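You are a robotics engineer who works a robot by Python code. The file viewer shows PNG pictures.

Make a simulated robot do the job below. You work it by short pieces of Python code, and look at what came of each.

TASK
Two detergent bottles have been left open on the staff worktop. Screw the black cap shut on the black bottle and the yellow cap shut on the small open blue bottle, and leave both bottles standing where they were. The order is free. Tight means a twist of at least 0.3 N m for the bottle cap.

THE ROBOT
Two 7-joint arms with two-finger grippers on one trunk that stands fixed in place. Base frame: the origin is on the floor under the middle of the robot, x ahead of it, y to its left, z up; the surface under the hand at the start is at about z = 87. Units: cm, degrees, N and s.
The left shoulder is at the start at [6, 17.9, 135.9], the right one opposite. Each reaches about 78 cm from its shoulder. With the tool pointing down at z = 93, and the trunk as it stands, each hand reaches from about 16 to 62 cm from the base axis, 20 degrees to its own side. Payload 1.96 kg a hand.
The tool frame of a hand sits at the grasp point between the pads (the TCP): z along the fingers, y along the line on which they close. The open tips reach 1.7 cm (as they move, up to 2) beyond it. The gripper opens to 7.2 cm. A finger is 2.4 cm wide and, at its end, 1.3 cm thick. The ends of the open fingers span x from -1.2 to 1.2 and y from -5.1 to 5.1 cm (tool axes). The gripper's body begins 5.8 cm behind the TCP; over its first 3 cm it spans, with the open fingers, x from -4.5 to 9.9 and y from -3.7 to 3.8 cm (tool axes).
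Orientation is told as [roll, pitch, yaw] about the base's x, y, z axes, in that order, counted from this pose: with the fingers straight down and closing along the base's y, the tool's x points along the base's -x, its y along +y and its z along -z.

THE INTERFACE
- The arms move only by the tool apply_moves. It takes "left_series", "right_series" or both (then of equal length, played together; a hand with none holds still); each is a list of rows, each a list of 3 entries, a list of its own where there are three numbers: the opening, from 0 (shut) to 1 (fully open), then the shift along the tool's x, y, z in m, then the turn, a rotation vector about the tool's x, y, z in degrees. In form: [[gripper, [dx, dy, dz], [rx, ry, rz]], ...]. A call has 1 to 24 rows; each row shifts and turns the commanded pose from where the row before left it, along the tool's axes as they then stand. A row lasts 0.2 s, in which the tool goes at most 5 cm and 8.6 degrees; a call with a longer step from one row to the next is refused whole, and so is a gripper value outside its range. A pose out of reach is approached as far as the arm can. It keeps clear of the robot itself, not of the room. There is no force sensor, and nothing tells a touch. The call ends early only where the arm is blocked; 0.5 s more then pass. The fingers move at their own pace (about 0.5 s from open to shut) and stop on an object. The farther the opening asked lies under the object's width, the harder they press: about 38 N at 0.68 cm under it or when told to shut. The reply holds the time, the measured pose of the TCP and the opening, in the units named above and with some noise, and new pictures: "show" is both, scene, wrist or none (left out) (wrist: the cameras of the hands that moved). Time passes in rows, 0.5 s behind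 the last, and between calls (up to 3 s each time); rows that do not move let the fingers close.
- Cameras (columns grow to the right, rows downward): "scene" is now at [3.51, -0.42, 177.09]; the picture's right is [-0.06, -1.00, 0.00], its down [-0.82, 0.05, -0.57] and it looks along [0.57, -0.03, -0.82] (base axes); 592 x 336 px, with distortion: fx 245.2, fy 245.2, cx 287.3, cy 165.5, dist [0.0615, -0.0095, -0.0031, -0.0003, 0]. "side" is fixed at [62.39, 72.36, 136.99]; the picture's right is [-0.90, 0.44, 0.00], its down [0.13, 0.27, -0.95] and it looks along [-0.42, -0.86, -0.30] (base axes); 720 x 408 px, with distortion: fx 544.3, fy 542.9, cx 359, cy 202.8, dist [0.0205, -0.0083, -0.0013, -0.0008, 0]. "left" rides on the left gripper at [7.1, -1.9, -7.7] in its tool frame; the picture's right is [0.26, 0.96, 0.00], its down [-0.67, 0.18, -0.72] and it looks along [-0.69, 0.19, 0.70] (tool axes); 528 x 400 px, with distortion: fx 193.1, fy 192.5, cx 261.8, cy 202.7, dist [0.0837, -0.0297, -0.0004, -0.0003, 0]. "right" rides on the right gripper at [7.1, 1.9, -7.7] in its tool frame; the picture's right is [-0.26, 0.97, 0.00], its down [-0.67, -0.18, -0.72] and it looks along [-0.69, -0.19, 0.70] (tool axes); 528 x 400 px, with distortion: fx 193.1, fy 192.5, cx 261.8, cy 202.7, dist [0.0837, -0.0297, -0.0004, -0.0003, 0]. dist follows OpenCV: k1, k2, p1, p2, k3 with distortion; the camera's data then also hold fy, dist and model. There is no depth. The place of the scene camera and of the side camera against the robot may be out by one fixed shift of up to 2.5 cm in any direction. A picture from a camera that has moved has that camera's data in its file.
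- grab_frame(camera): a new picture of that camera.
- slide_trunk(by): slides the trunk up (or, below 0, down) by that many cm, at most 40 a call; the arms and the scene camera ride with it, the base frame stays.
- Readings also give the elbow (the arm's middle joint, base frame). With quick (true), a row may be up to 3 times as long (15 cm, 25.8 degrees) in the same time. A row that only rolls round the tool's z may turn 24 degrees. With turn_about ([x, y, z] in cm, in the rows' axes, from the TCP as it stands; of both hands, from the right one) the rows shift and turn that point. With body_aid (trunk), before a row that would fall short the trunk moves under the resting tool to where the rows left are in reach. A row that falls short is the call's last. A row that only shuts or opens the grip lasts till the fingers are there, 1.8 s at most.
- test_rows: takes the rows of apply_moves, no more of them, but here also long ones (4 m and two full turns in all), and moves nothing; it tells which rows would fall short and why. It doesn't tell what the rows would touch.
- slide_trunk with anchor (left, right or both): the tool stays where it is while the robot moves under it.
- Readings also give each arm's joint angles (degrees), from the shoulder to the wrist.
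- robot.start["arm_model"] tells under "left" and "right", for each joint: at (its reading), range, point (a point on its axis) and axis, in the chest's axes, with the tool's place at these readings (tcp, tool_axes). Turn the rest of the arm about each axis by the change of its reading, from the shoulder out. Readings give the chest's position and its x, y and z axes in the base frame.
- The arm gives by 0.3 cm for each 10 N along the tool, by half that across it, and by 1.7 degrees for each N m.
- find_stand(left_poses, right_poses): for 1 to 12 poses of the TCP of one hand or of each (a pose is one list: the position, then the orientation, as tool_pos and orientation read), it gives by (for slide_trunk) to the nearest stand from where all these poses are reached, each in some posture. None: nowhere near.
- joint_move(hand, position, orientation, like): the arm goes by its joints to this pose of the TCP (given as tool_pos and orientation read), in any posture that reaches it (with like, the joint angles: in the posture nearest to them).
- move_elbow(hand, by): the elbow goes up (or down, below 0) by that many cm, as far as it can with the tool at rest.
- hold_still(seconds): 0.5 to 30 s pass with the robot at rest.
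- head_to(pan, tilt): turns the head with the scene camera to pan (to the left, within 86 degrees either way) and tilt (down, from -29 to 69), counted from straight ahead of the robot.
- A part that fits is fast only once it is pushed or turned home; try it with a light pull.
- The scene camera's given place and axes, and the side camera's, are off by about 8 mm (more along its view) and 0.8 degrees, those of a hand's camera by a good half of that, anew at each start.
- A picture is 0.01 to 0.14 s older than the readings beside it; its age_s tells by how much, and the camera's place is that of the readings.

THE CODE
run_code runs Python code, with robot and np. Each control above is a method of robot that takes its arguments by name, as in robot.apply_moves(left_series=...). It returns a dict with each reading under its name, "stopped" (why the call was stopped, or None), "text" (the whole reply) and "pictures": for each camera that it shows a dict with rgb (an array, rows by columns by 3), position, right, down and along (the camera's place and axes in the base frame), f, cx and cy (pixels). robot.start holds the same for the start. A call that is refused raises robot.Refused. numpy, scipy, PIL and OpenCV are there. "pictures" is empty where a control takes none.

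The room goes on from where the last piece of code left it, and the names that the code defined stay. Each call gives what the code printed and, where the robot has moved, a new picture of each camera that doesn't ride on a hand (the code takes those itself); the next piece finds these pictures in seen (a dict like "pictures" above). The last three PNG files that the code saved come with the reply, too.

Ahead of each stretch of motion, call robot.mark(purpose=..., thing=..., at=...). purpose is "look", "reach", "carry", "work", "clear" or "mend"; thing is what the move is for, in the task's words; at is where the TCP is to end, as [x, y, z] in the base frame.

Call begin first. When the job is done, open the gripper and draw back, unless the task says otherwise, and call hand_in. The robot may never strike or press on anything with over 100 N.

Request:
begin()

```text
The code runs in /workdir/runs/start0.
time: 0.0
left_tool_pos: [37.15, 34.59, 127.14]
left_orientation: [-0.1, 0.1, 0.0]
left_grip_width: 7.22
left_joint angles: [25.7, 9.9, -2.8, 116.8, 0.6, 53.3, -28.8]
left_elbow: [13.03, 21.67, 161.99]
right_tool_pos: [46.77, -3.65, 133.45]
right_orientation: [0.0, 0.1, -0.1]
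right_grip_width: 7.22
right_joint angles: [31.5, 40.1, 73.0, 90.8, 141.1, -78.5, -134.1]
right_elbow: [23.4, -24.67, 156.18]
trunk travel left (down, up): [-90.4, 8.6]
chest position: [0.21, 0.18, 135.8]
chest axes: [[1.0, 0.0, -0.0017], [0.0, 1.0, -0.0005], [0.0017, 0.0005, 1.0]]
head pan, tilt: [-3.2, 55.2]
at 0 s; pictures: scene, side
```

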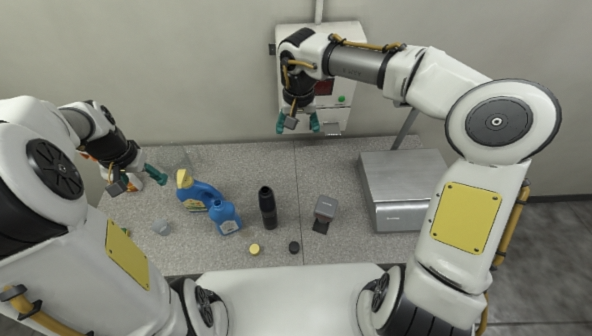

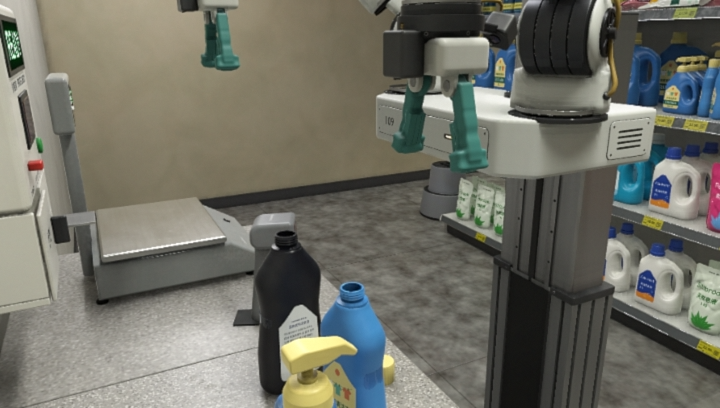

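```python
import numpy as np, cv2
from PIL import Image
print(robot.start.keys())
print(robot.start['text'])
print(robot.start['arm_model'])
P={}
for c in ['scene','side','left','right']:
    r=robot.grab_frame(camera=c)
    P[c]=r['pictures'][c]
    print(c,{k:v for k,v in P[c].items() if k!='rgb'})
def up(img,box,s):
    x0,y0,x1,y1=box
    return cv2.resize(img[y0:y1,x0:x1],None,fx=s,fy=s,interpolation=cv2.INTER_CUBIC)
Image.fromarray(up(P['scene']['rgb'],(130,130,370,290),5)).save('a.png')
Image.fromarray(np.hstack([up(P['left']['rgb'],(0,0,528,400),1.5),up(P['right']['rgb'],(0,0,528,400),1.5)])).save('b.png')
Image.fromarray(up(P['side']['rgb'],(200,190,460,408),4)).save('c.png')
```

```text
dict_keys(['stopped', 'text', 'time', 'left_tool_pos', 'left_orientation', 'left_grip_width', 'left_joint angles', 'left_elbow', 'right_tool_pos', 'right_orientation', 'right_grip_width', 'right_joint angles', 'right_elbow', 'trunk travel left (down, up)', 'chest position', 'chest axes', 'head pan, tilt', 'pictures', 'arm_model'])
time: 0.0
left_tool_pos: [37.15, 34.59, 127.14]
left_orientation: [-0.1, 0.1, 0.0]
left_grip_width: 7.22
left_joint angles: [25.7, 9.9, -2.8, 116.8, 0.6, 53.3, -28.8]
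left_elbow: [13.03, 21.67, 161.99]
right_tool_pos: [46.77, -3.65, 133.45]
right_orientation: [0.0, 0.1, -0.1]
right_grip_width: 7.22
right_joint angles: [31.5, 40.1, 73.0, 90.8, 141.1, -78.5, -134.1]
right_elbow: [23.4, -24.67, 156.18]
trunk travel left (down, up): [-90.4, 8.6]
chest position: [0.21, 0.18, 135.8]
chest axes: [[1.0, 0.0, -0.0017], [0.0, 1.0, -0.0005], [0.0017, 0.0005, 1.0]]
head pan, tilt: [-3.2, 55.2]
{'left': {'at': [25.67, 9.88, -2.82, 116.76, 0.62, 53.34, -28.81], 'range': [[-129.0, 129.0], [-18.0, 155.0], [-147.0, 147.0], [2.0, 147.0], [-164.0, 164.0], [-115.0, 55.0], [-172.0, 172.0]], 'point': [[5.78, 17.79, -9.94], [5.76, 17.78, 0.06], [7.0, 18.38, 8.04], [12.89, 21.4, 26.07], [21.76, 26.24, 22.89], [36.75, 34.48, 10.22], [36.77, 34.48, 3.22]], 'axis': [[-0.0017, -0.0005, 1.0], [-0.4331, 0.9013, -0.0003], [-0.1529, -0.0738, -0.9855], [-0.4763, 0.8792, 0.0081], [-0.7043, -0.387, 0.5951], [-0.4821, 0.8761, -0.0007], [-0.0025, -0.0006, 1.0]], 'slides': [False, False, False, False, False, False, False], 'tcp': [36.8, 34.49, -8.58], 'tool_axes': [[-1.0, -0.0001, -0.0025], [-0.0001, 1.0, 0.0006], [0.0025, 0.0006, -1.0]]}, 'right': {'at': [31.51, 40.1, 73.0, 90.79, 141.05, -78.48, -134.08], 'range': [[-129.0, 129.0], [-18.0, 155.0], [-147.0, 147.0], [2.0, 147.0], [-164.0, 164.0], [-115.0, 55.0], [-172.0, 172.0]], 'point': [[5.78, -17.92, -9.96], [5.76, -17.93, 0.04], [10.2, -20.66, 6.24], [22.94, -24.61, 20.06], [31.71, -18.7, 20.72], [46.26, -3.73, 16.52], [46.27, -3.72, 9.52]], 'axis': [[0.0017, 0.0005, -1.0], [0.5226, 0.8526, 0.0014], [0.5479, -0.3371, 0.7657], [-0.4719, 0.6312, 0.6155], [0.6832, 0.7031, -0.1973], [0.7173, -0.6968, 0.0009], [0.0025, 0.0012, -1.0]], 'slides': [False, False, False, False, False, False, False], 'tcp': [46.3, -3.71, -2.28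], 'tool_axes': [[-1.0, 0.0016, -0.0025], [0.0016, 1.0, 0.0012], [0.0025, 0.0012, -1.0]]}}
scene {'position': array([  3.51,  -0.42, 177.09]), 'right': array([-5.620e-02, -9.984e-01,  6.000e-04]), 'down': array([-0.8207,  0.0458, -0.5695]), 'along': array([ 0.5685, -0.0325, -0.822 ]), 'f': 245.2, 'cx': 287.3, 'cy': 165.5, 'fy': 245.2, 'dist': array([ 0.0615, -0.0095, -0.0031, -0.0003,  0.    ]), 'model': 'radial', 'age_s': 0.041}
side {'position': array([ 62.39,  72.36, 136.99]), 'right': array([-0.8965,  0.443 ,  0.    ]), 'down': array([ 0.1326,  0.2684, -0.9541]), 'along': array([-0.4227, -0.8554, -0.2993]), 'f': 544.3, 'cx': 359.0, 'cy': 202.8, 'fy': 542.9, 'dist': array([ 0.0205, -0.0083, -0.0013, -0.0008,  0.    ]), 'model': 'radial', 'age_s': 0.107}
left {'position': array([ 30.2 ,  32.84, 134.79]), 'right': array([-2.628e-01,  9.648e-01,  5.000e-04]), 'down': array([0.674 , 0.1833, 0.7156]), 'along': array([ 0.6904,  0.1884, -0.6985]), 'f': 193.1, 'cx': 261.8, 'cy': 202.7, 'fy': 192.5, 'dist': array([ 0.0837, -0.0297, -0.0004, -0.0003,  0.    ]), 'model': 'radial', 'age_s': 0.029}
right {'position': array([ 39.69,  -1.7 , 141.15]), 'right': array([2.642e-01, 9.645e-01, 5.000e-04]), 'down': array([ 0.6738, -0.1849,  0.7154]), 'along': array([ 0.6901, -0.1886, -0.6987]), 'f': 193.1, 'cx': 261.8, 'cy': 202.7, 'fy': 192.5, 'dist': array([ 0.0837, -0.0297, -0.0004, -0.0003,  0.    ]), 'model': 'radial', 'age_s': 0.036}
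at 0 s; pictures: a.png, b.png, c.png
```

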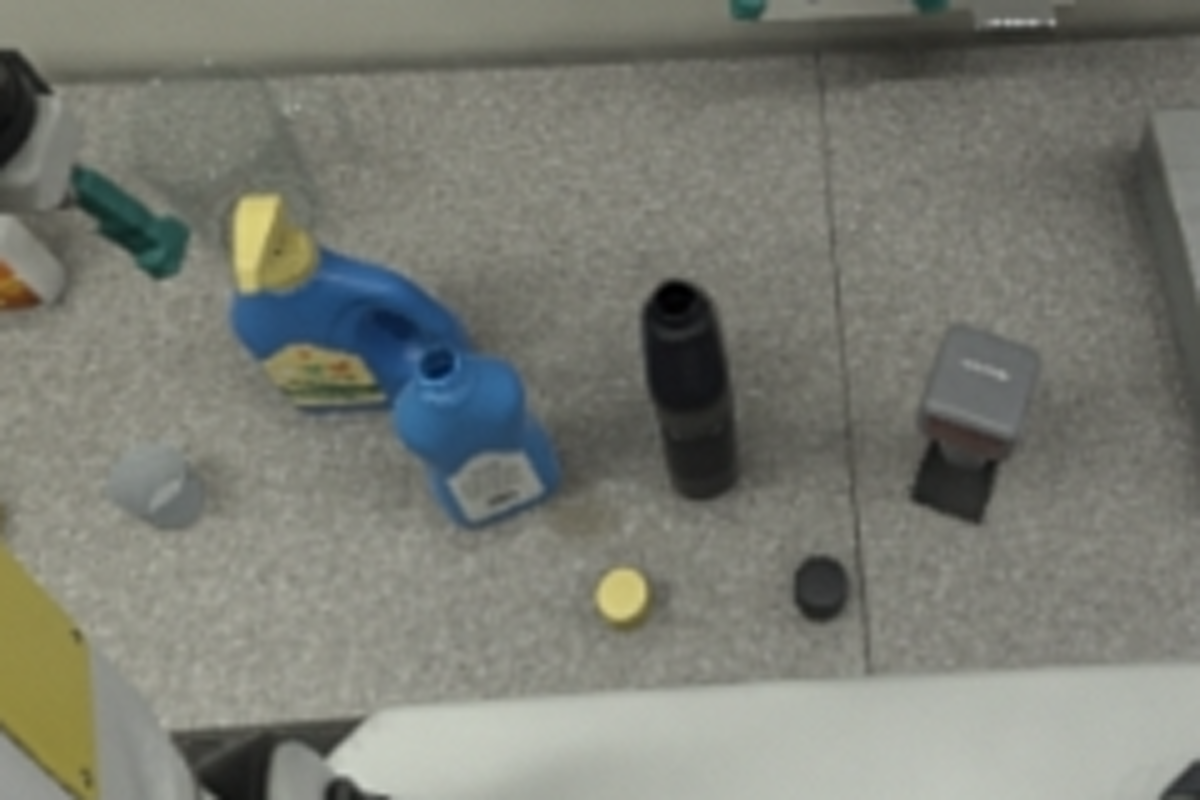

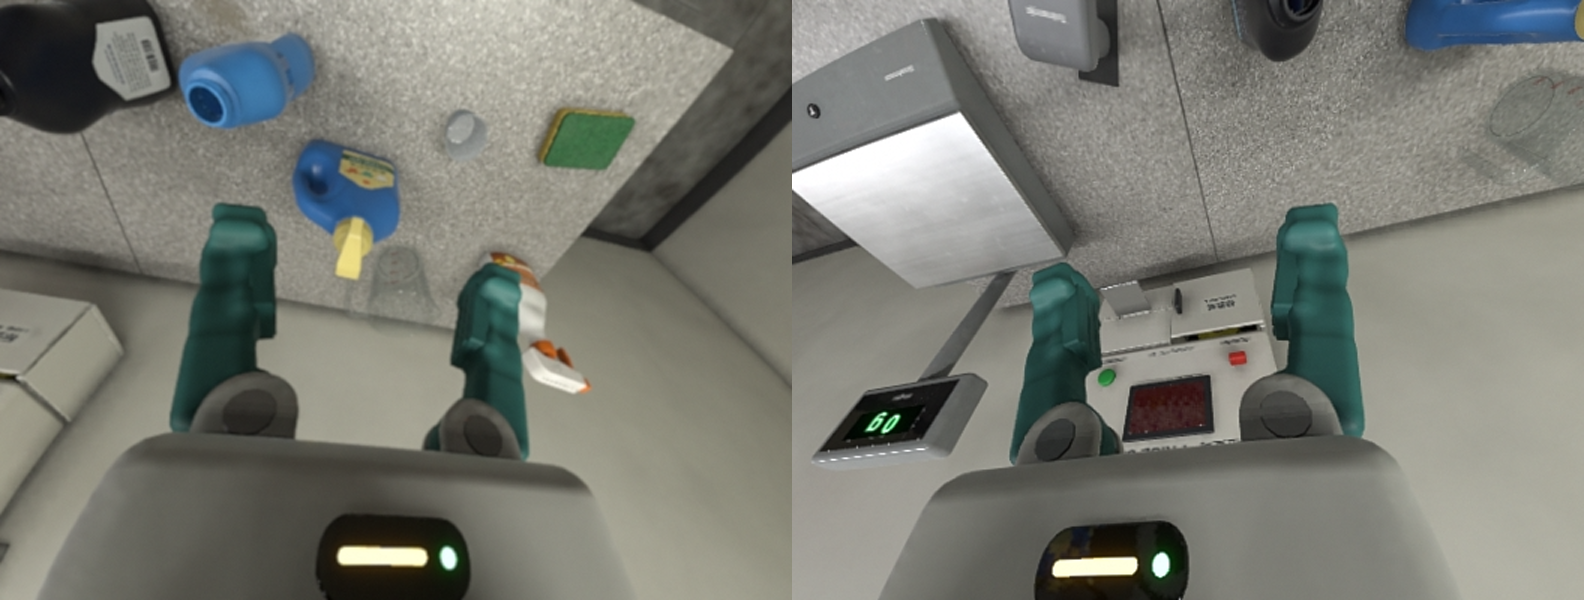

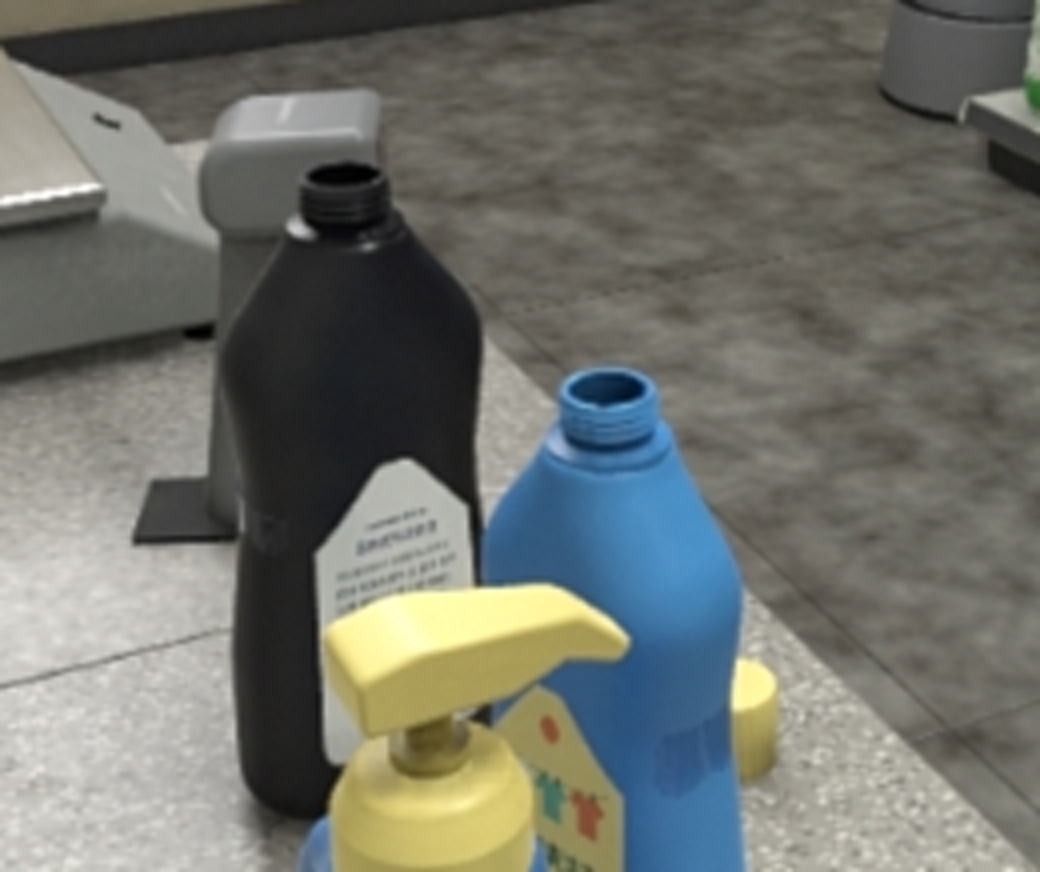

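```python
from scipy.spatial.transform import Rotation as Rot
def K(p): return np.array([[p['f'],0,p['cx']],[0,p.get('fy',p['f']),p['cy']],[0,0,1.]])
def ray(p,u,v):
    n=cv2.undistortPointsIter(np.array([[[u,v]]],float),K(p),np.array(p['dist'],float),None,None,(cv2.TERM_CRITERIA_COUNT|cv2.TERM_CRITERIA_EPS,100,1e-9))[0,0]
    d=n[0]*p['right']+n[1]*p['down']+p['along']
    return np.array(p['position'],float),d/np.linalg.norm(d)
def proj(p,X):
    X=np.atleast_2d(X)-p['position']
    c=np.stack([X@p['right'],X@p['down'],X@p['along']],1)
    return cv2.projectPoints(c,np.zeros(3),np.zeros(3),K(p),np.array(p['dist'],float))[0][:,0]
def onz(p,u,v,z):
    o,d=ray(p,u,v); return o+d*(z-o[2])/d[2]
def tri(rs):
    A=np.zeros((3,3));b=np.zeros(3)
    for o,d in rs:
        M=np.eye(3)-np.outer(d,d);A+=M;b+=M@o
    X=np.linalg.solve(A,b)
    return X.round(2),[round(float(np.linalg.norm(np.cross(X-o,d))),2) for o,d in rs]
def un(X,Y,x0,y0,s): return x0+(X+.5)/s-.5,y0+(Y+.5)/s-.5
S=lambda X,Y:un(X,Y,130,130,5); D=lambda X,Y:un(X,Y,200,190,4)
print('black',tri([ray(P['scene'],*S(675,296)),ray(P['side'],*D(345,176))]))
print('blue',tri([ray(P['scene'],*S(438,362)),ray(P['side'],*D(608,386))]))
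print('blue',tri([ray(P['scene'],*S(438,362)),ray(P['side'],*D(608,386)),ray(P['left'],*un(206,101,0,0,1.5))]))
print('blue',tri([ray(P['side'],*D(608,386)),ray(P['left'],*un(206,101,0,0,1.5))]))
for z in (87,89,90):
    print(z,'ycap',onz(P['scene'],*S(622,594),z),'kcap',onz(P['scene'],*S(821,585),z))
print('ycap',tri([ray(P['scene'],*S(622,594)),ray(P['side'],*D(740,680))]))
for n,q in dict(bluebl=(470,525),bluebr=(555,490),blk=(705,497),scanb=(980,520),scanl=(912,497),edge=(870,672),edge2=(200,733),pumpb1=(300,408),pumpb2=(390,403),back=(820,55)).items():
    print(n,onz(P['scene'],*S(*q),87).round(1))
Image.fromarray(up(P['left']['rgb'],(0,0,300,220),4)).save('a.png')
Image.fromarray(up(P['right']['rgb'],(120,0,528,150),3)).save('b.png')
Image.fromarray(up(P['side']['rgb'],(0,0,720,408),2)).save('c.png')
```

```text
black (array([ 40.63,   4.63, 110.65]), [0.46, 0.46])
blue (array([ 37.87,  19.39, 108.56]), [0.65, 0.65])
blue (array([ 38.51,  20.2 , 108.43]), [1.04, 0.92, 1.05])
blue (array([ 38.54,  21.78, 109.68]), [0.23, 0.23])
87 ycap [30.16339405 10.03702096 87.        ] kcap [29.96733426 -4.32666872 87.        ]
89 ycap [29.57168811  9.80487487 89.        ] kcap [29.37998085 -4.23994059 89.        ]
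90 ycap [29.27583514  9.68880182 90.        ] kcap [29.08630414 -4.19657652 90.        ]
ycap (array([28.39, 10.17, 90.34]), [0.93, 0.93])
bluebl [35.9 21.4 87. ]
bluebr [38.2 15.3 87. ]
blk [37.  4. 87.]
scanb [ 34.1 -16.5  87. ]
scanl [ 36.1 -11.7  87. ]
edge [23.9 -7.3 87. ]
edge2 [22.9 37.9 87. ]
pumpb1 [46.1 35.5 87. ]
pumpb2 [46.1 28.6 87. ]
back [80.2 -7.8 87. ]
at 0 s; pictures: a.png, b.png, c.png
```

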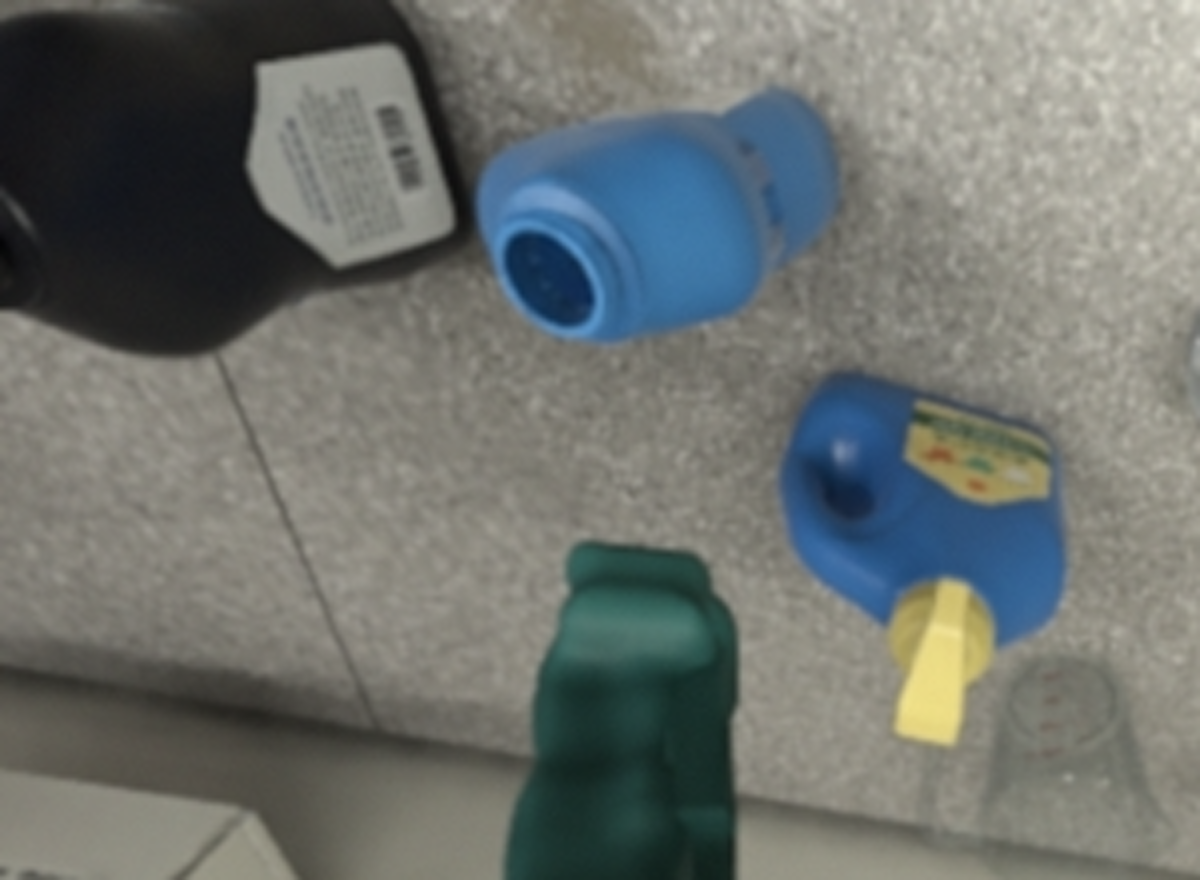

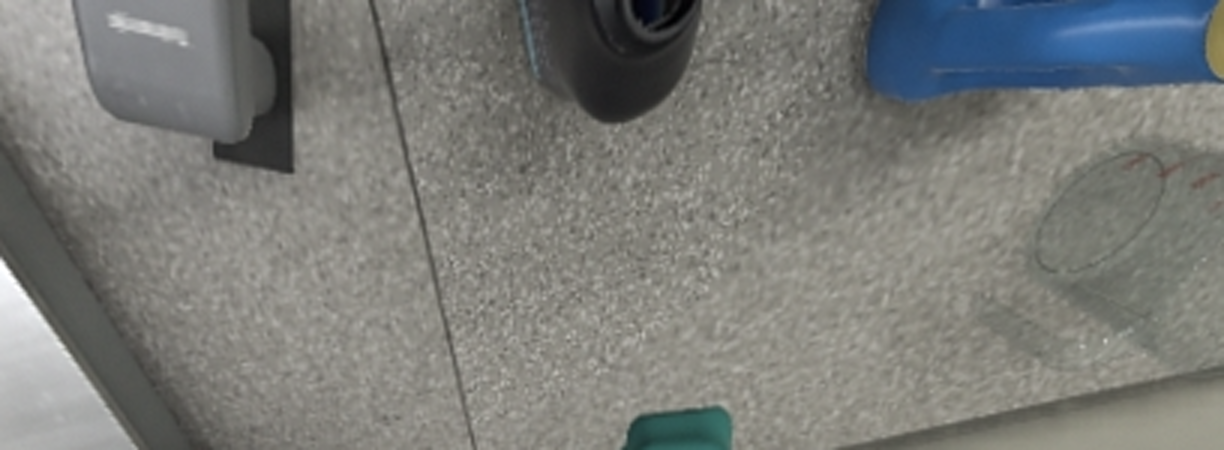

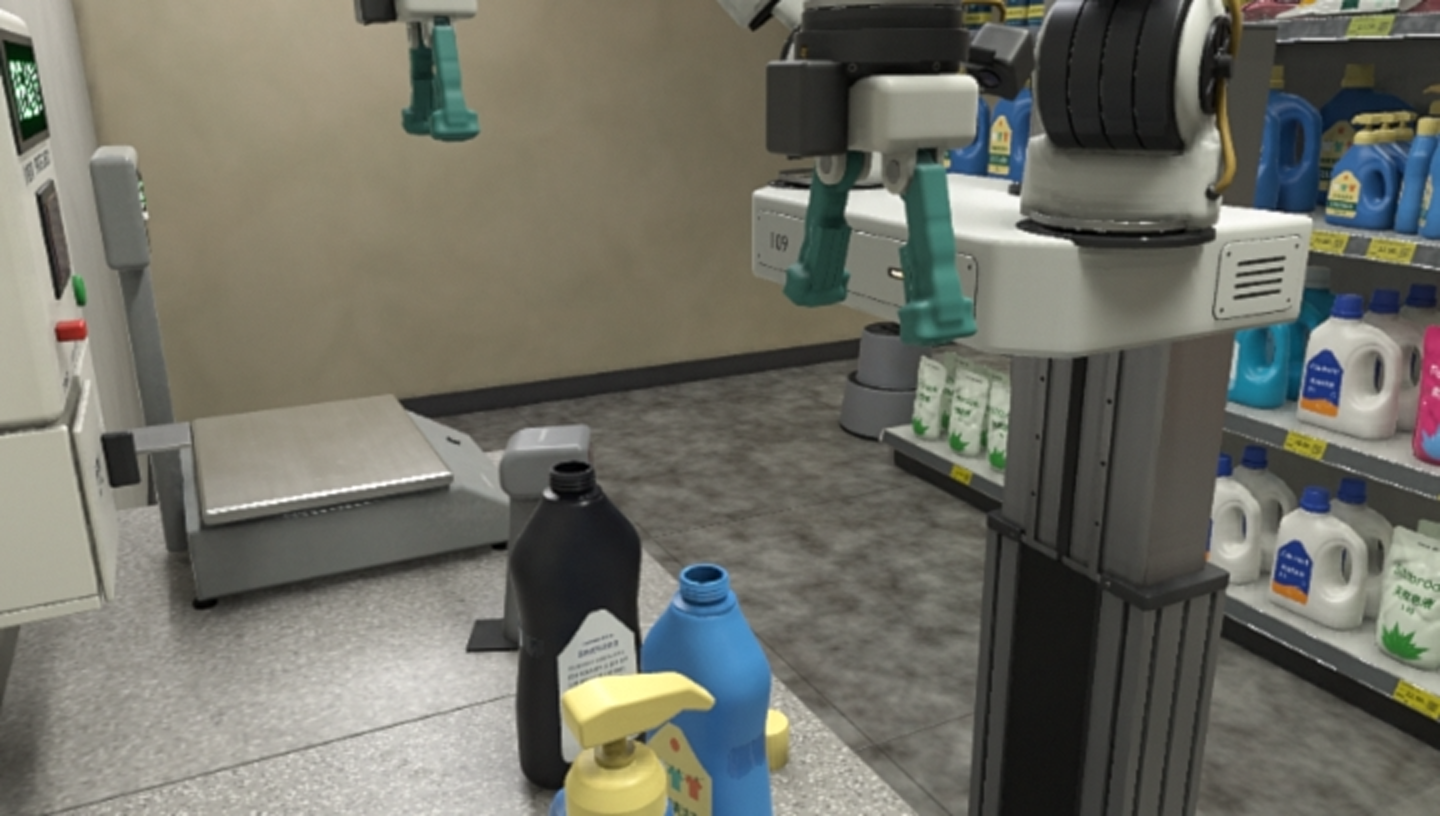

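```python
R0=np.diag([-1.,1,-1])
def ori2R(o): return Rot.from_euler('xyz',o,degrees=True).as_matrix()@R0
def R2ori(R): return Rot.from_matrix(R@R0.T).as_euler('xyz',degrees=True)
def avg(cam,n=6):
    rs=[robot.grab_frame(camera=cam) for _ in range(n)]
    p=dict(rs[-1]['pictures'][cam])
    p['rgb']=np.mean([r['pictures'][cam]['rgb'].astype(float) for r in rs],0).round().astype(np.uint8)
    for k in ('position','right','down','along'): p[k]=np.mean([r['pictures'][cam][k] for r in rs],0)
    p['cam']=cam
    for h in ('left','right'):
        if h+'_tool_pos' in rs[0]:
            p[h+'_p']=np.mean([r[h+'_tool_pos'] for r in rs],0)
            p[h+'_R']=Rot.from_matrix([ori2R(r[h+'_orientation']) for r in rs]).mean().as_matrix()
    return p,rs
A0={}
for c in ['scene','side','left','right']:
    A0[c],rs=avg(c)
print(rs[-1]['text'])
print([ (r.get('left_tool_pos'),r.get('left_orientation')) for r in rs])
def overlay(p,pts,box,s,gamma=1.0,col=(255,0,0),r=2):
    im=up((255*(p['rgb']/255.)**gamma).astype(np.uint8),box,s).copy()
    if len(pts):
        for u,v in proj(p,np.array(pts)):
            cv2.circle(im,(int(round((u-box[0]+.5)*s-.5)),int(round((v-box[1]+.5)*s-.5))),r,col,-1)
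    return im
tips=[]
st=robot.start
for h in ('left','right'):
    p=np.array(st[h+'_tool_pos']);R=ori2R(st[h+'_orientation'])
    for x in (-1.2,1.2):
        for y in (-5.1,-3.6,3.6,5.1):
            tips.append(p+R@[x,y,1.7])
Image.fromarray(np.hstack([overlay(A0['side'],tips,(180,0,280,100),7),overlay(A0['side'],tips,(380,90,500,190),7)])).save('a.png')
Image.fromarray(np.hstack([overlay(A0['scene'],tips,(90,130,180,210),9),overlay(A0['scene'],tips,(260,80,340,160),9)])).save('b.png')
Image.fromarray(np.hstack([overlay(A0['left'],tips,(100,100,380,330),3),overlay(A0['right'],tips,(130,100,410,330),3)])).save('c.png')
```

```text
taken
[(None, None), (None, None), (None, None), (None, None), (None, None), (None, None)]
Traceback (most recent call last):
  File "code3", line 36, in <module>
    Image.fromarray(np.hstack([overlay(A0['left'],tips,(100,100,380,330),3),overlay(A0['right'],tips,(130,100,410,330),3)])).save('c.png')
                                                                            ~~~~~~~^^^^^^^^^^^^^^^^^^^^^^^^^^^^^^^^^^^^^^
  File "code3", line 25, in overlay
    cv2.circle(im,(int(round((u-box[0]+.5)*s-.5)),int(round((v-box[1]+.5)*s-.5))),r,col,-1)
    ~~~~~~~~~~^^^^^^^^^^^^^^^^^^^^^^^^^^^^^^^^^^^^^^^^^^^^^^^^^^^^^^^^^^^^^^^^^^^^^^^^^^^^^
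cv2.error: OpenCV(4.12.0) :-1: error: (-5:Bad argument) in function 'circle'
> Overload resolution failed:
>  - Can't parse 'center'. Sequence item with index 0 has a wrong type
>  - Can't parse 'center'. Sequence item with index 0 has a wrong type
at 0 s; pictures: a.png, b.png
```

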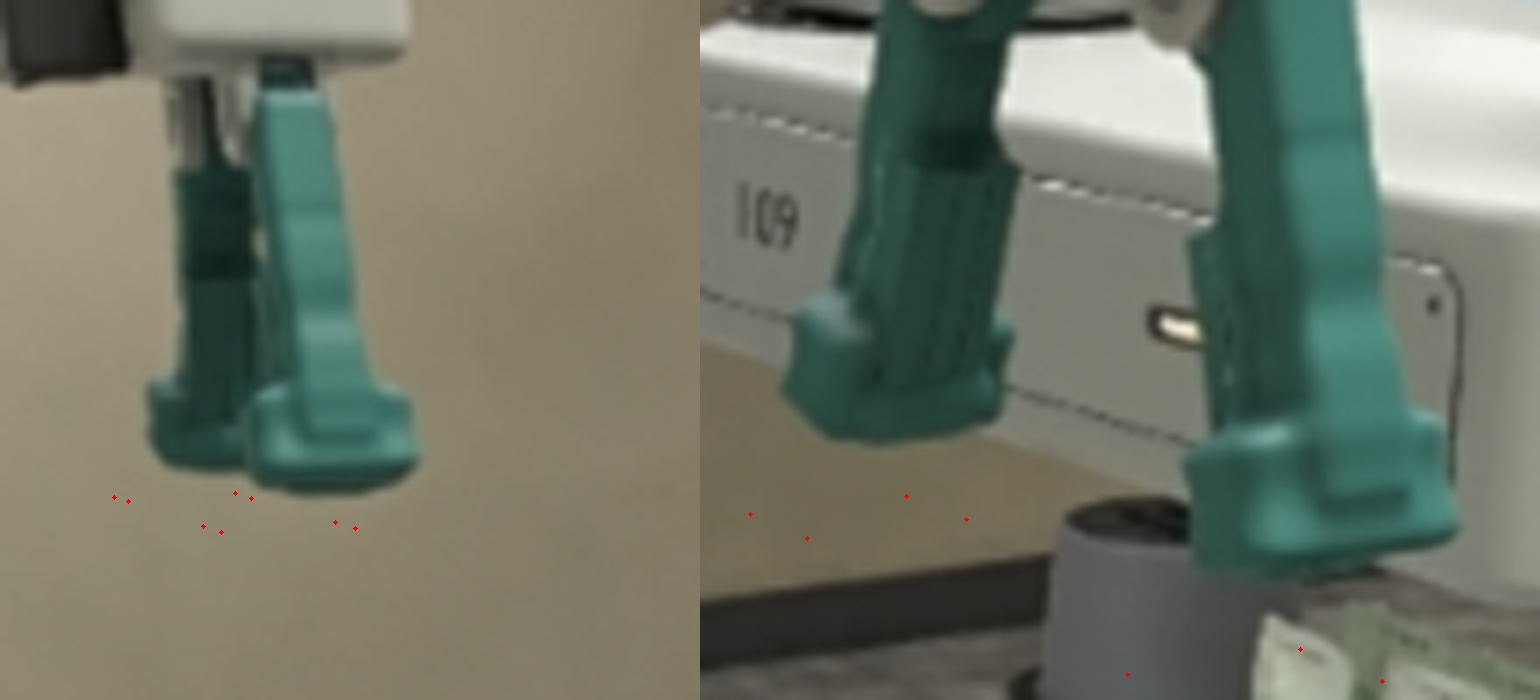

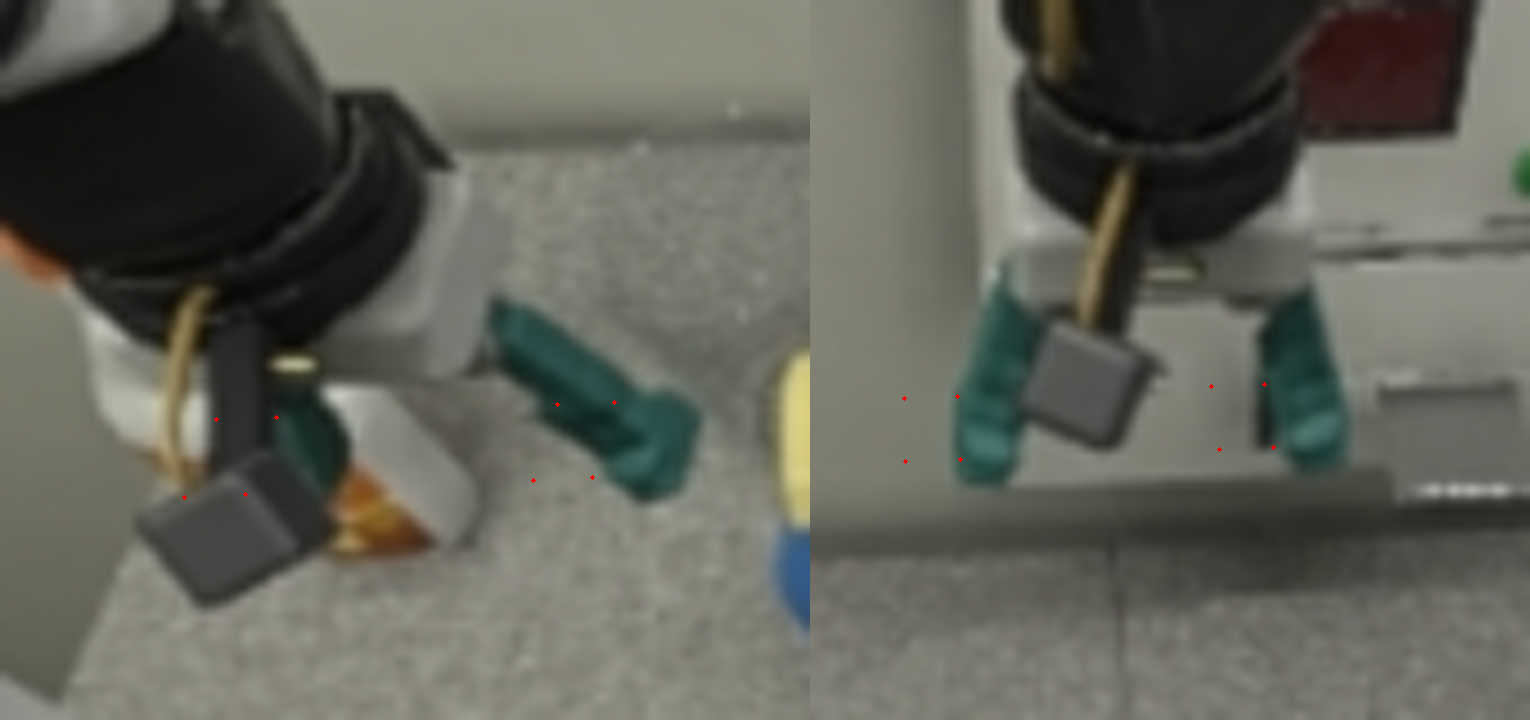

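```python
def overlay(p,pts,box,s,gamma=1.0,col=(255,0,0),r=2,im=None):
    if im is None: im=up((255*(p['rgb']/255.)**gamma).astype(np.uint8),box,s).copy()
    if len(pts):
        for u,v in proj(p,np.array(pts)):
            if abs(u)<2000 and abs(v)<2000:
                cv2.circle(im,(int(round((u-box[0]+.5)*s-.5)),int(round((v-box[1]+.5)*s-.5))),r,col,-1)
    return im
Image.fromarray(np.hstack([overlay(A0['left'],tips[:8],(100,100,380,330),3),overlay(A0['right'],tips[8:],(130,100,410,330),3)])).save('c.png')
Image.fromarray(overlay(A0['left'],[],(0,0,528,260),3,0.8)).save('a.png')
Image.fromarray(overlay(A0['scene'],[],(80,120,460,290),4,0.8)).save('b.png')
print(rs[-1].keys())
```

```text
dict_keys(['stopped', 'text', 'taken', 'pictures'])
at 0 s; pictures: c.png, a.png, b.png
```

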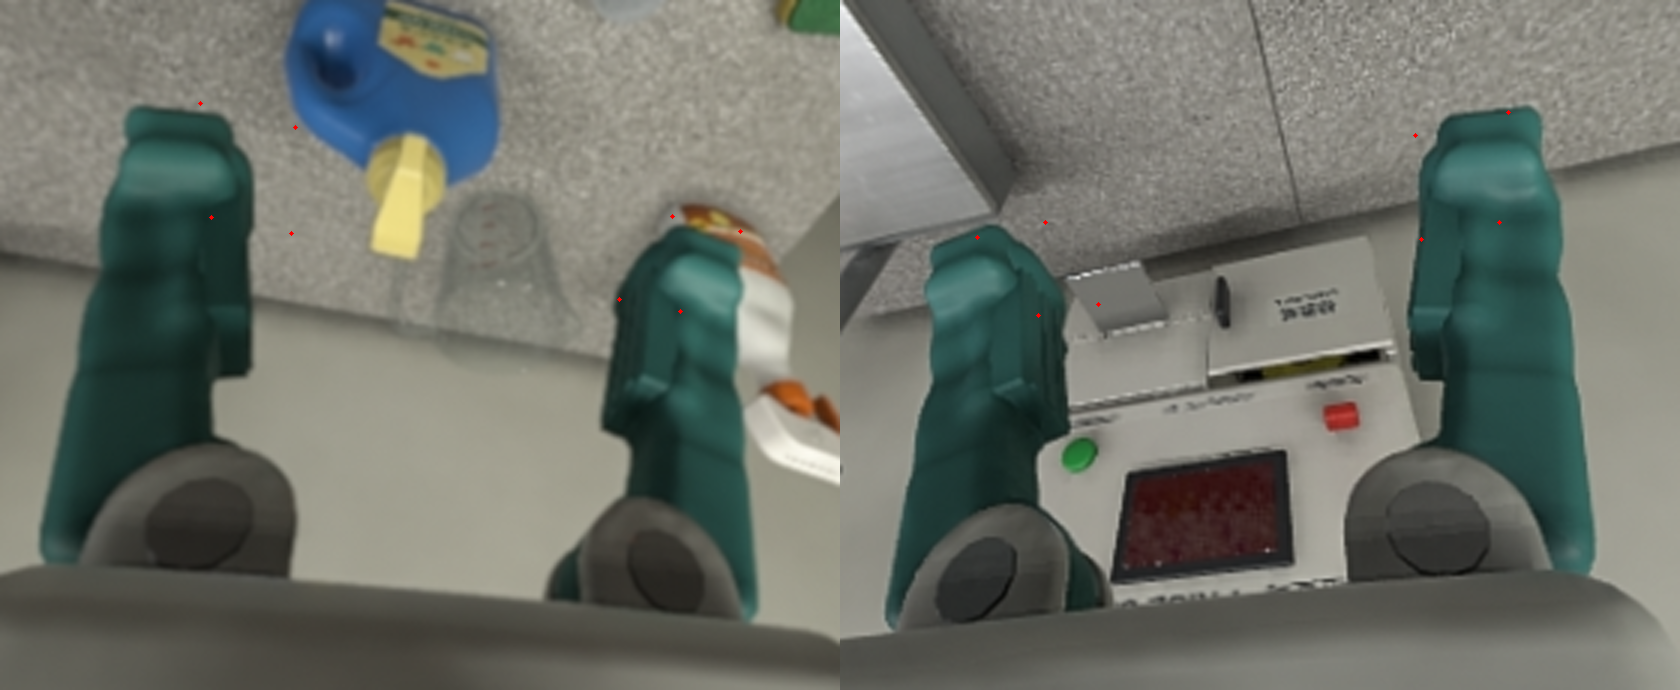

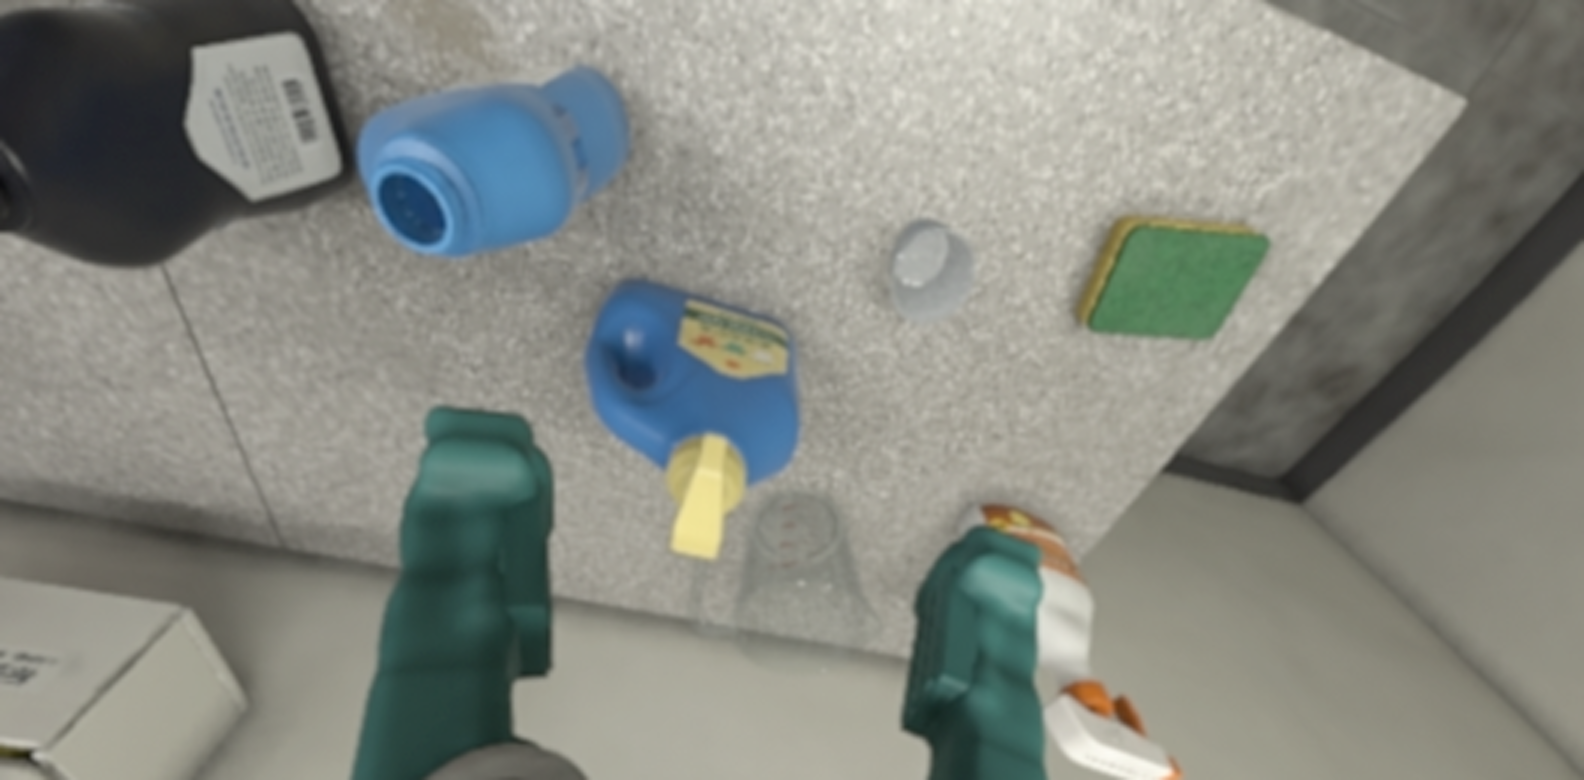

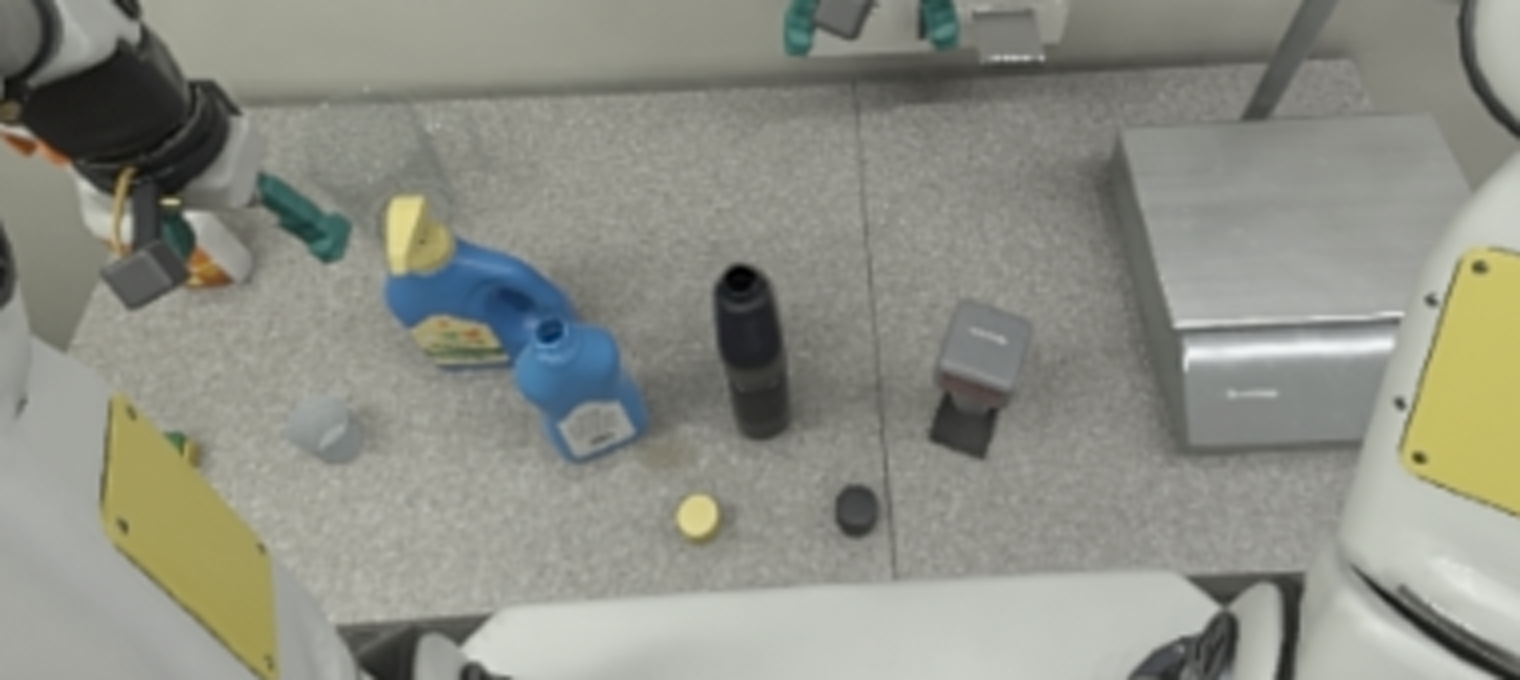

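```python
def ortho(p,z,xr=(20,85),yr=(-35,65),res=0.1):
    xs=np.arange(xr[1],xr[0],-res);ys=np.arange(yr[1],yr[0],-res)
    Y,X=np.meshgrid(ys,xs)
    uv,ok=projn(p,np.stack([X,Y,np.full_like(X,z)],-1))
    uv[~ok]=-100
    return cv2.remap(p['rgb'],uv[...,0].astype(np.float32),uv[...,1].astype(np.float32),cv2.INTER_CUBIC)
def projn(p,X):
    X=np.asarray(X,float)-p['position']
    z=X@p['along'];x=X@p['right']/z;y=X@p['down']/z
    k1,k2,p1,p2,k3=p['dist'];r2=x*x+y*y
    f=1+k1*r2+k2*r2*r2+k3*r2**3
    xd=x*f+2*p1*x*y+p2*(r2+2*x*x);yd=y*f+p1*(r2+2*y*y)+2*p2*x*y
    return np.stack([p['f']*xd+p['cx'],p['fy']*yd+p['cy']],-1),(z>0.5)&(r2<3.2)
O={c:ortho(A0[c],87) for c in A0}
Image.fromarray(np.vstack([np.hstack([O['scene'],O['side']]),np.hstack([O['left'],O['right']])])).save('a.png')
```

```text
at 0 s; pictures: a.png
```

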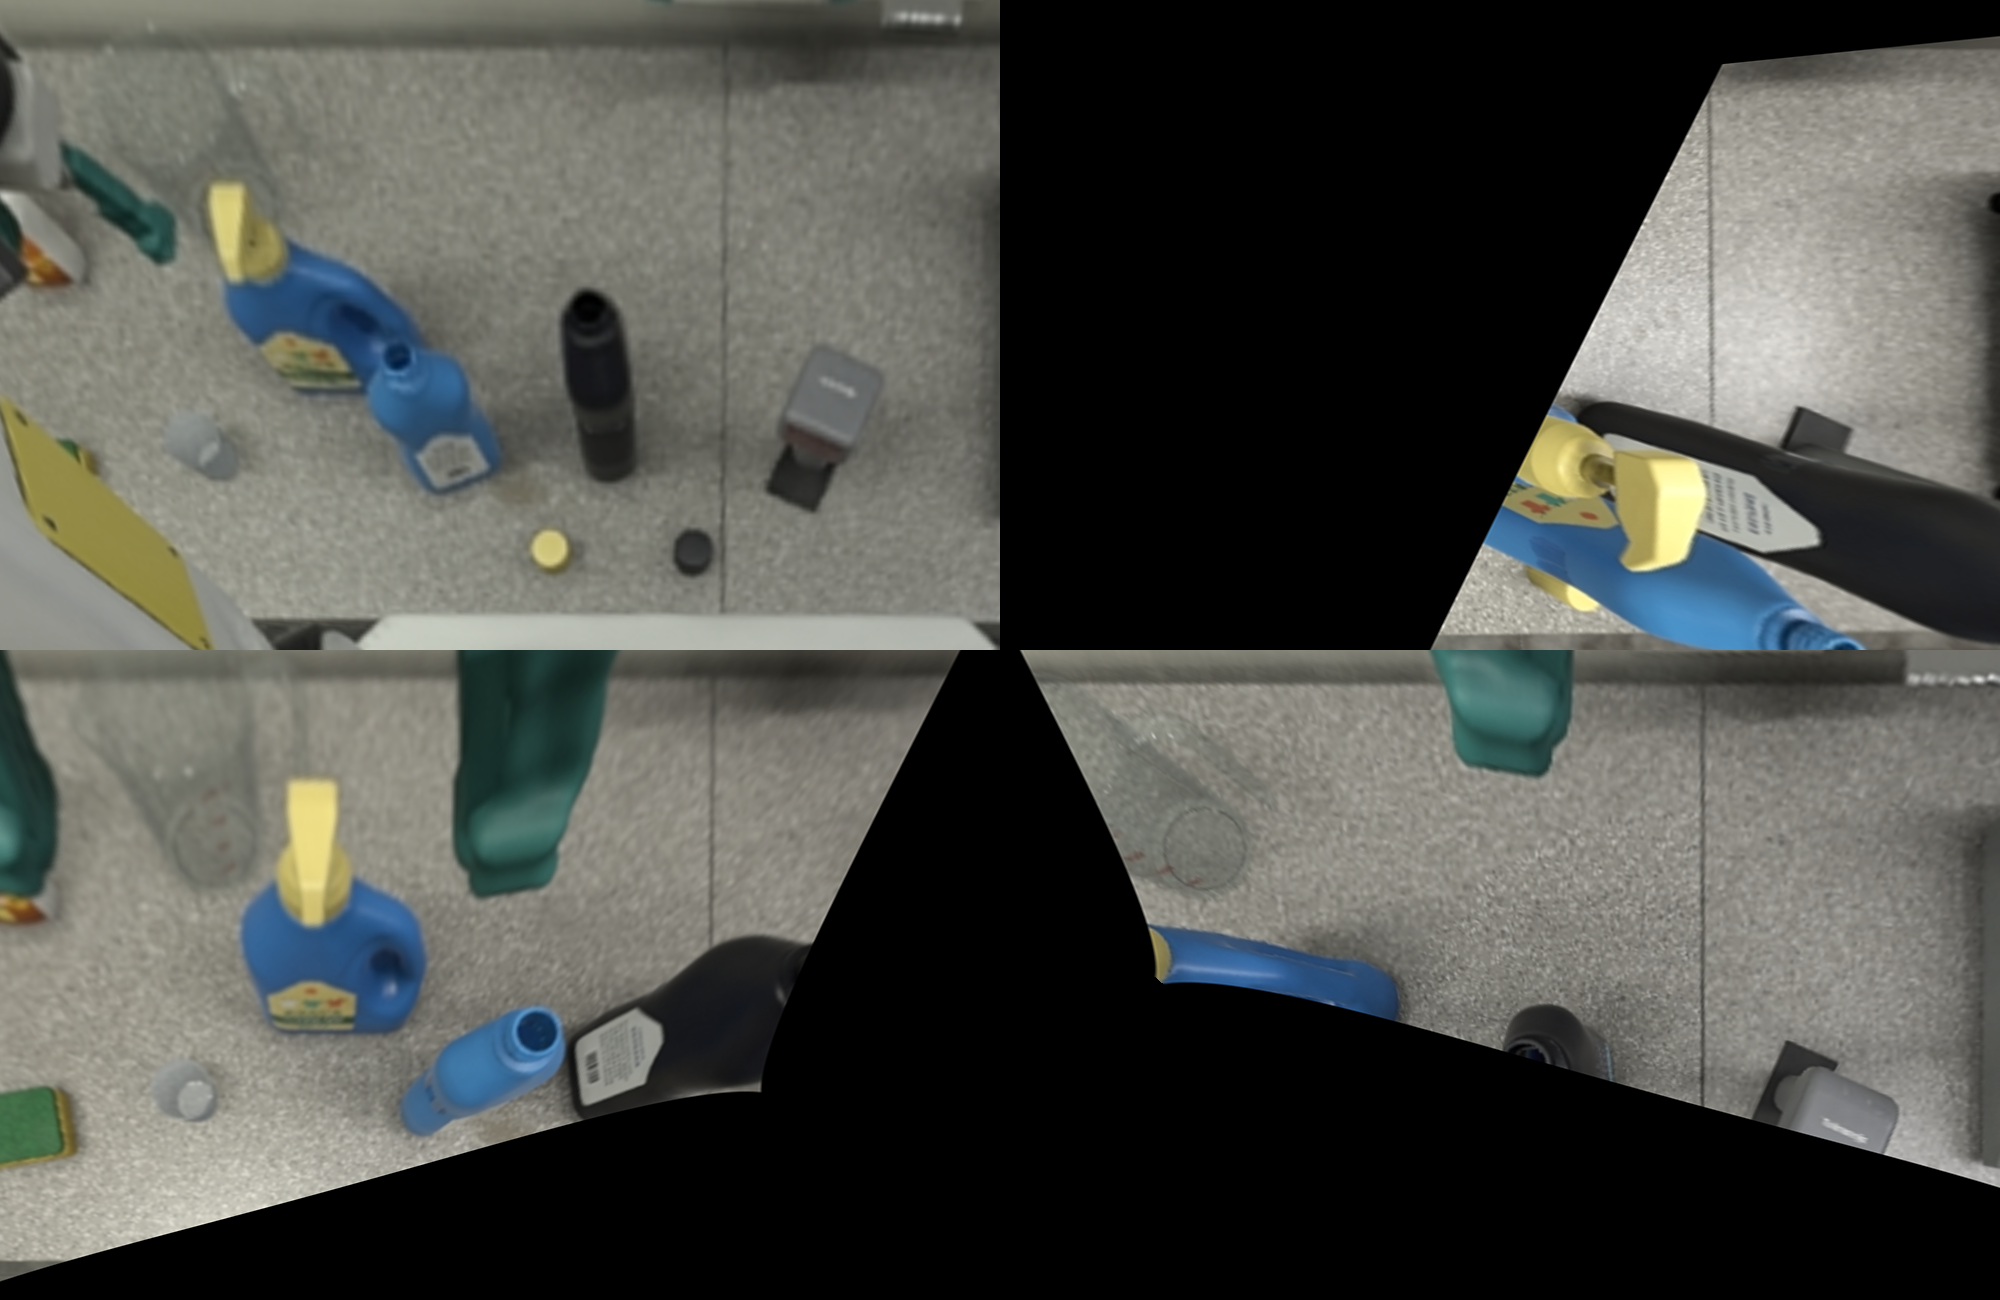

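```python
from scipy.optimize import least_squares
XR=(20,85);YR=(-45,65);RES=0.1
def bp(im,s1,s2):
    g=np.log(im.astype(np.float32).mean(2)+10)
    d=cv2.GaussianBlur(g,(0,0),s1)-cv2.GaussianBlur(g,(0,0),s2)
    return d
def tmask(im):
    f=cv2.GaussianBlur(im.astype(np.float32),(0,0),2)
    m=(f.max(2)-f.min(2)<0.22*f.max(2))&(f.mean(2)>70)
    return cv2.erode(m.astype(np.uint8),np.ones((9,9)))>0
def match(pa,pb,z,s1=1.8,s2=6,half=30,srch=30,step=30,thr=0.45):
    oa,ob=ortho(pa,z,XR,YR,RES),ortho(pb,z,XR,YR,RES)
    a,b=bp(oa,s1,s2),bp(ob,s1,s2);ma,mb=tmask(oa),tmask(ob)
    for d,m in ((a,ma),(b,mb)):
        if m.sum()<100: return []
        sd=1.48*np.median(np.abs(d[m]));np.clip(d,-2.5*sd,2.5*sd,out=d);d[~m]=0
    out=[];H,W=a.shape;e=half+srch
    a=np.pad(a,e);b=np.pad(b,e);ma=np.pad(ma,e);mb=np.pad(mb,e)
    for i in range(e+half,e+H-half,step):
        for j in range(e+half,e+W-half,step):
            if ma[i-half:i+half+1,j-half:j+half+1].mean()<0.93 or mb[i-half:i+half+1,j-half:j+half+1].mean()<0.7: continue
            c=cv2.matchTemplate(b[i-e:i+e+1,j-e:j+e+1],a[i-half:i+half+1,j-half:j+half+1],cv2.TM_CCOEFF_NORMED)
            k,l=np.unravel_index(c.argmax(),c.shape)
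            if c[k,l]<thr or min(k,l)==0 or max(k,l)==2*srch: continue
            c2=c.copy();c2[max(0,k-5):k+6,max(0,l-5):l+6]=-1
            if c2.max()>0.75*c[k,l]: continue
            dk=0.5*(c[k-1,l]-c[k+1,l])/(c[k-1,l]-2*c[k,l]+c[k+1,l]);dl=0.5*(c[k,l-1]-c[k,l+1])/(c[k,l-1]-2*c[k,l]+c[k,l+1])
            Xa=np.array([XR[1]-(i-e)*RES,YR[1]-(j-e)*RES,z]);Xb=Xa-np.array([k+dk-srch,l+dl-srch,0])*RES
            out.append((projn(pa,Xa)[0],projn(pb,Xb)[0],c[k,l],Xa,Xb))
    return out
import itertools
M0={}
for a,b in itertools.combinations(A0,2):
    m=match(A0[a],A0[b],87,thr=0.35);M0[a,b]=m
    if m:
        d=np.array([x[4]-x[3] for x in m]);print(a,b,len(m),np.mean([x[2] for x in m]).round(2),np.median(d,0).round(2),d.std(0).round(2))
```

```text
scene side 97 0.75 [-0.48  1.3   0.  ] [0.12 0.19 0.  ]
scene left 141 0.77 [1.39 1.98 0.  ] [0.3  0.53 0.  ]
scene right 180 0.76 [0.99 2.17 0.  ] [0.14 0.3  0.  ]
side left 33 0.82 [ 1.96 -0.23  0.  ] [0.06 0.21 0.  ]
side right 99 0.89 [1.44 0.78 0.  ] [0.03 0.19 0.  ]
left right 101 0.78 [-0.46  0.97  0.  ] [0.09 0.08 0.  ]
at 0 s; pictures: none, as the robot has not moved
```

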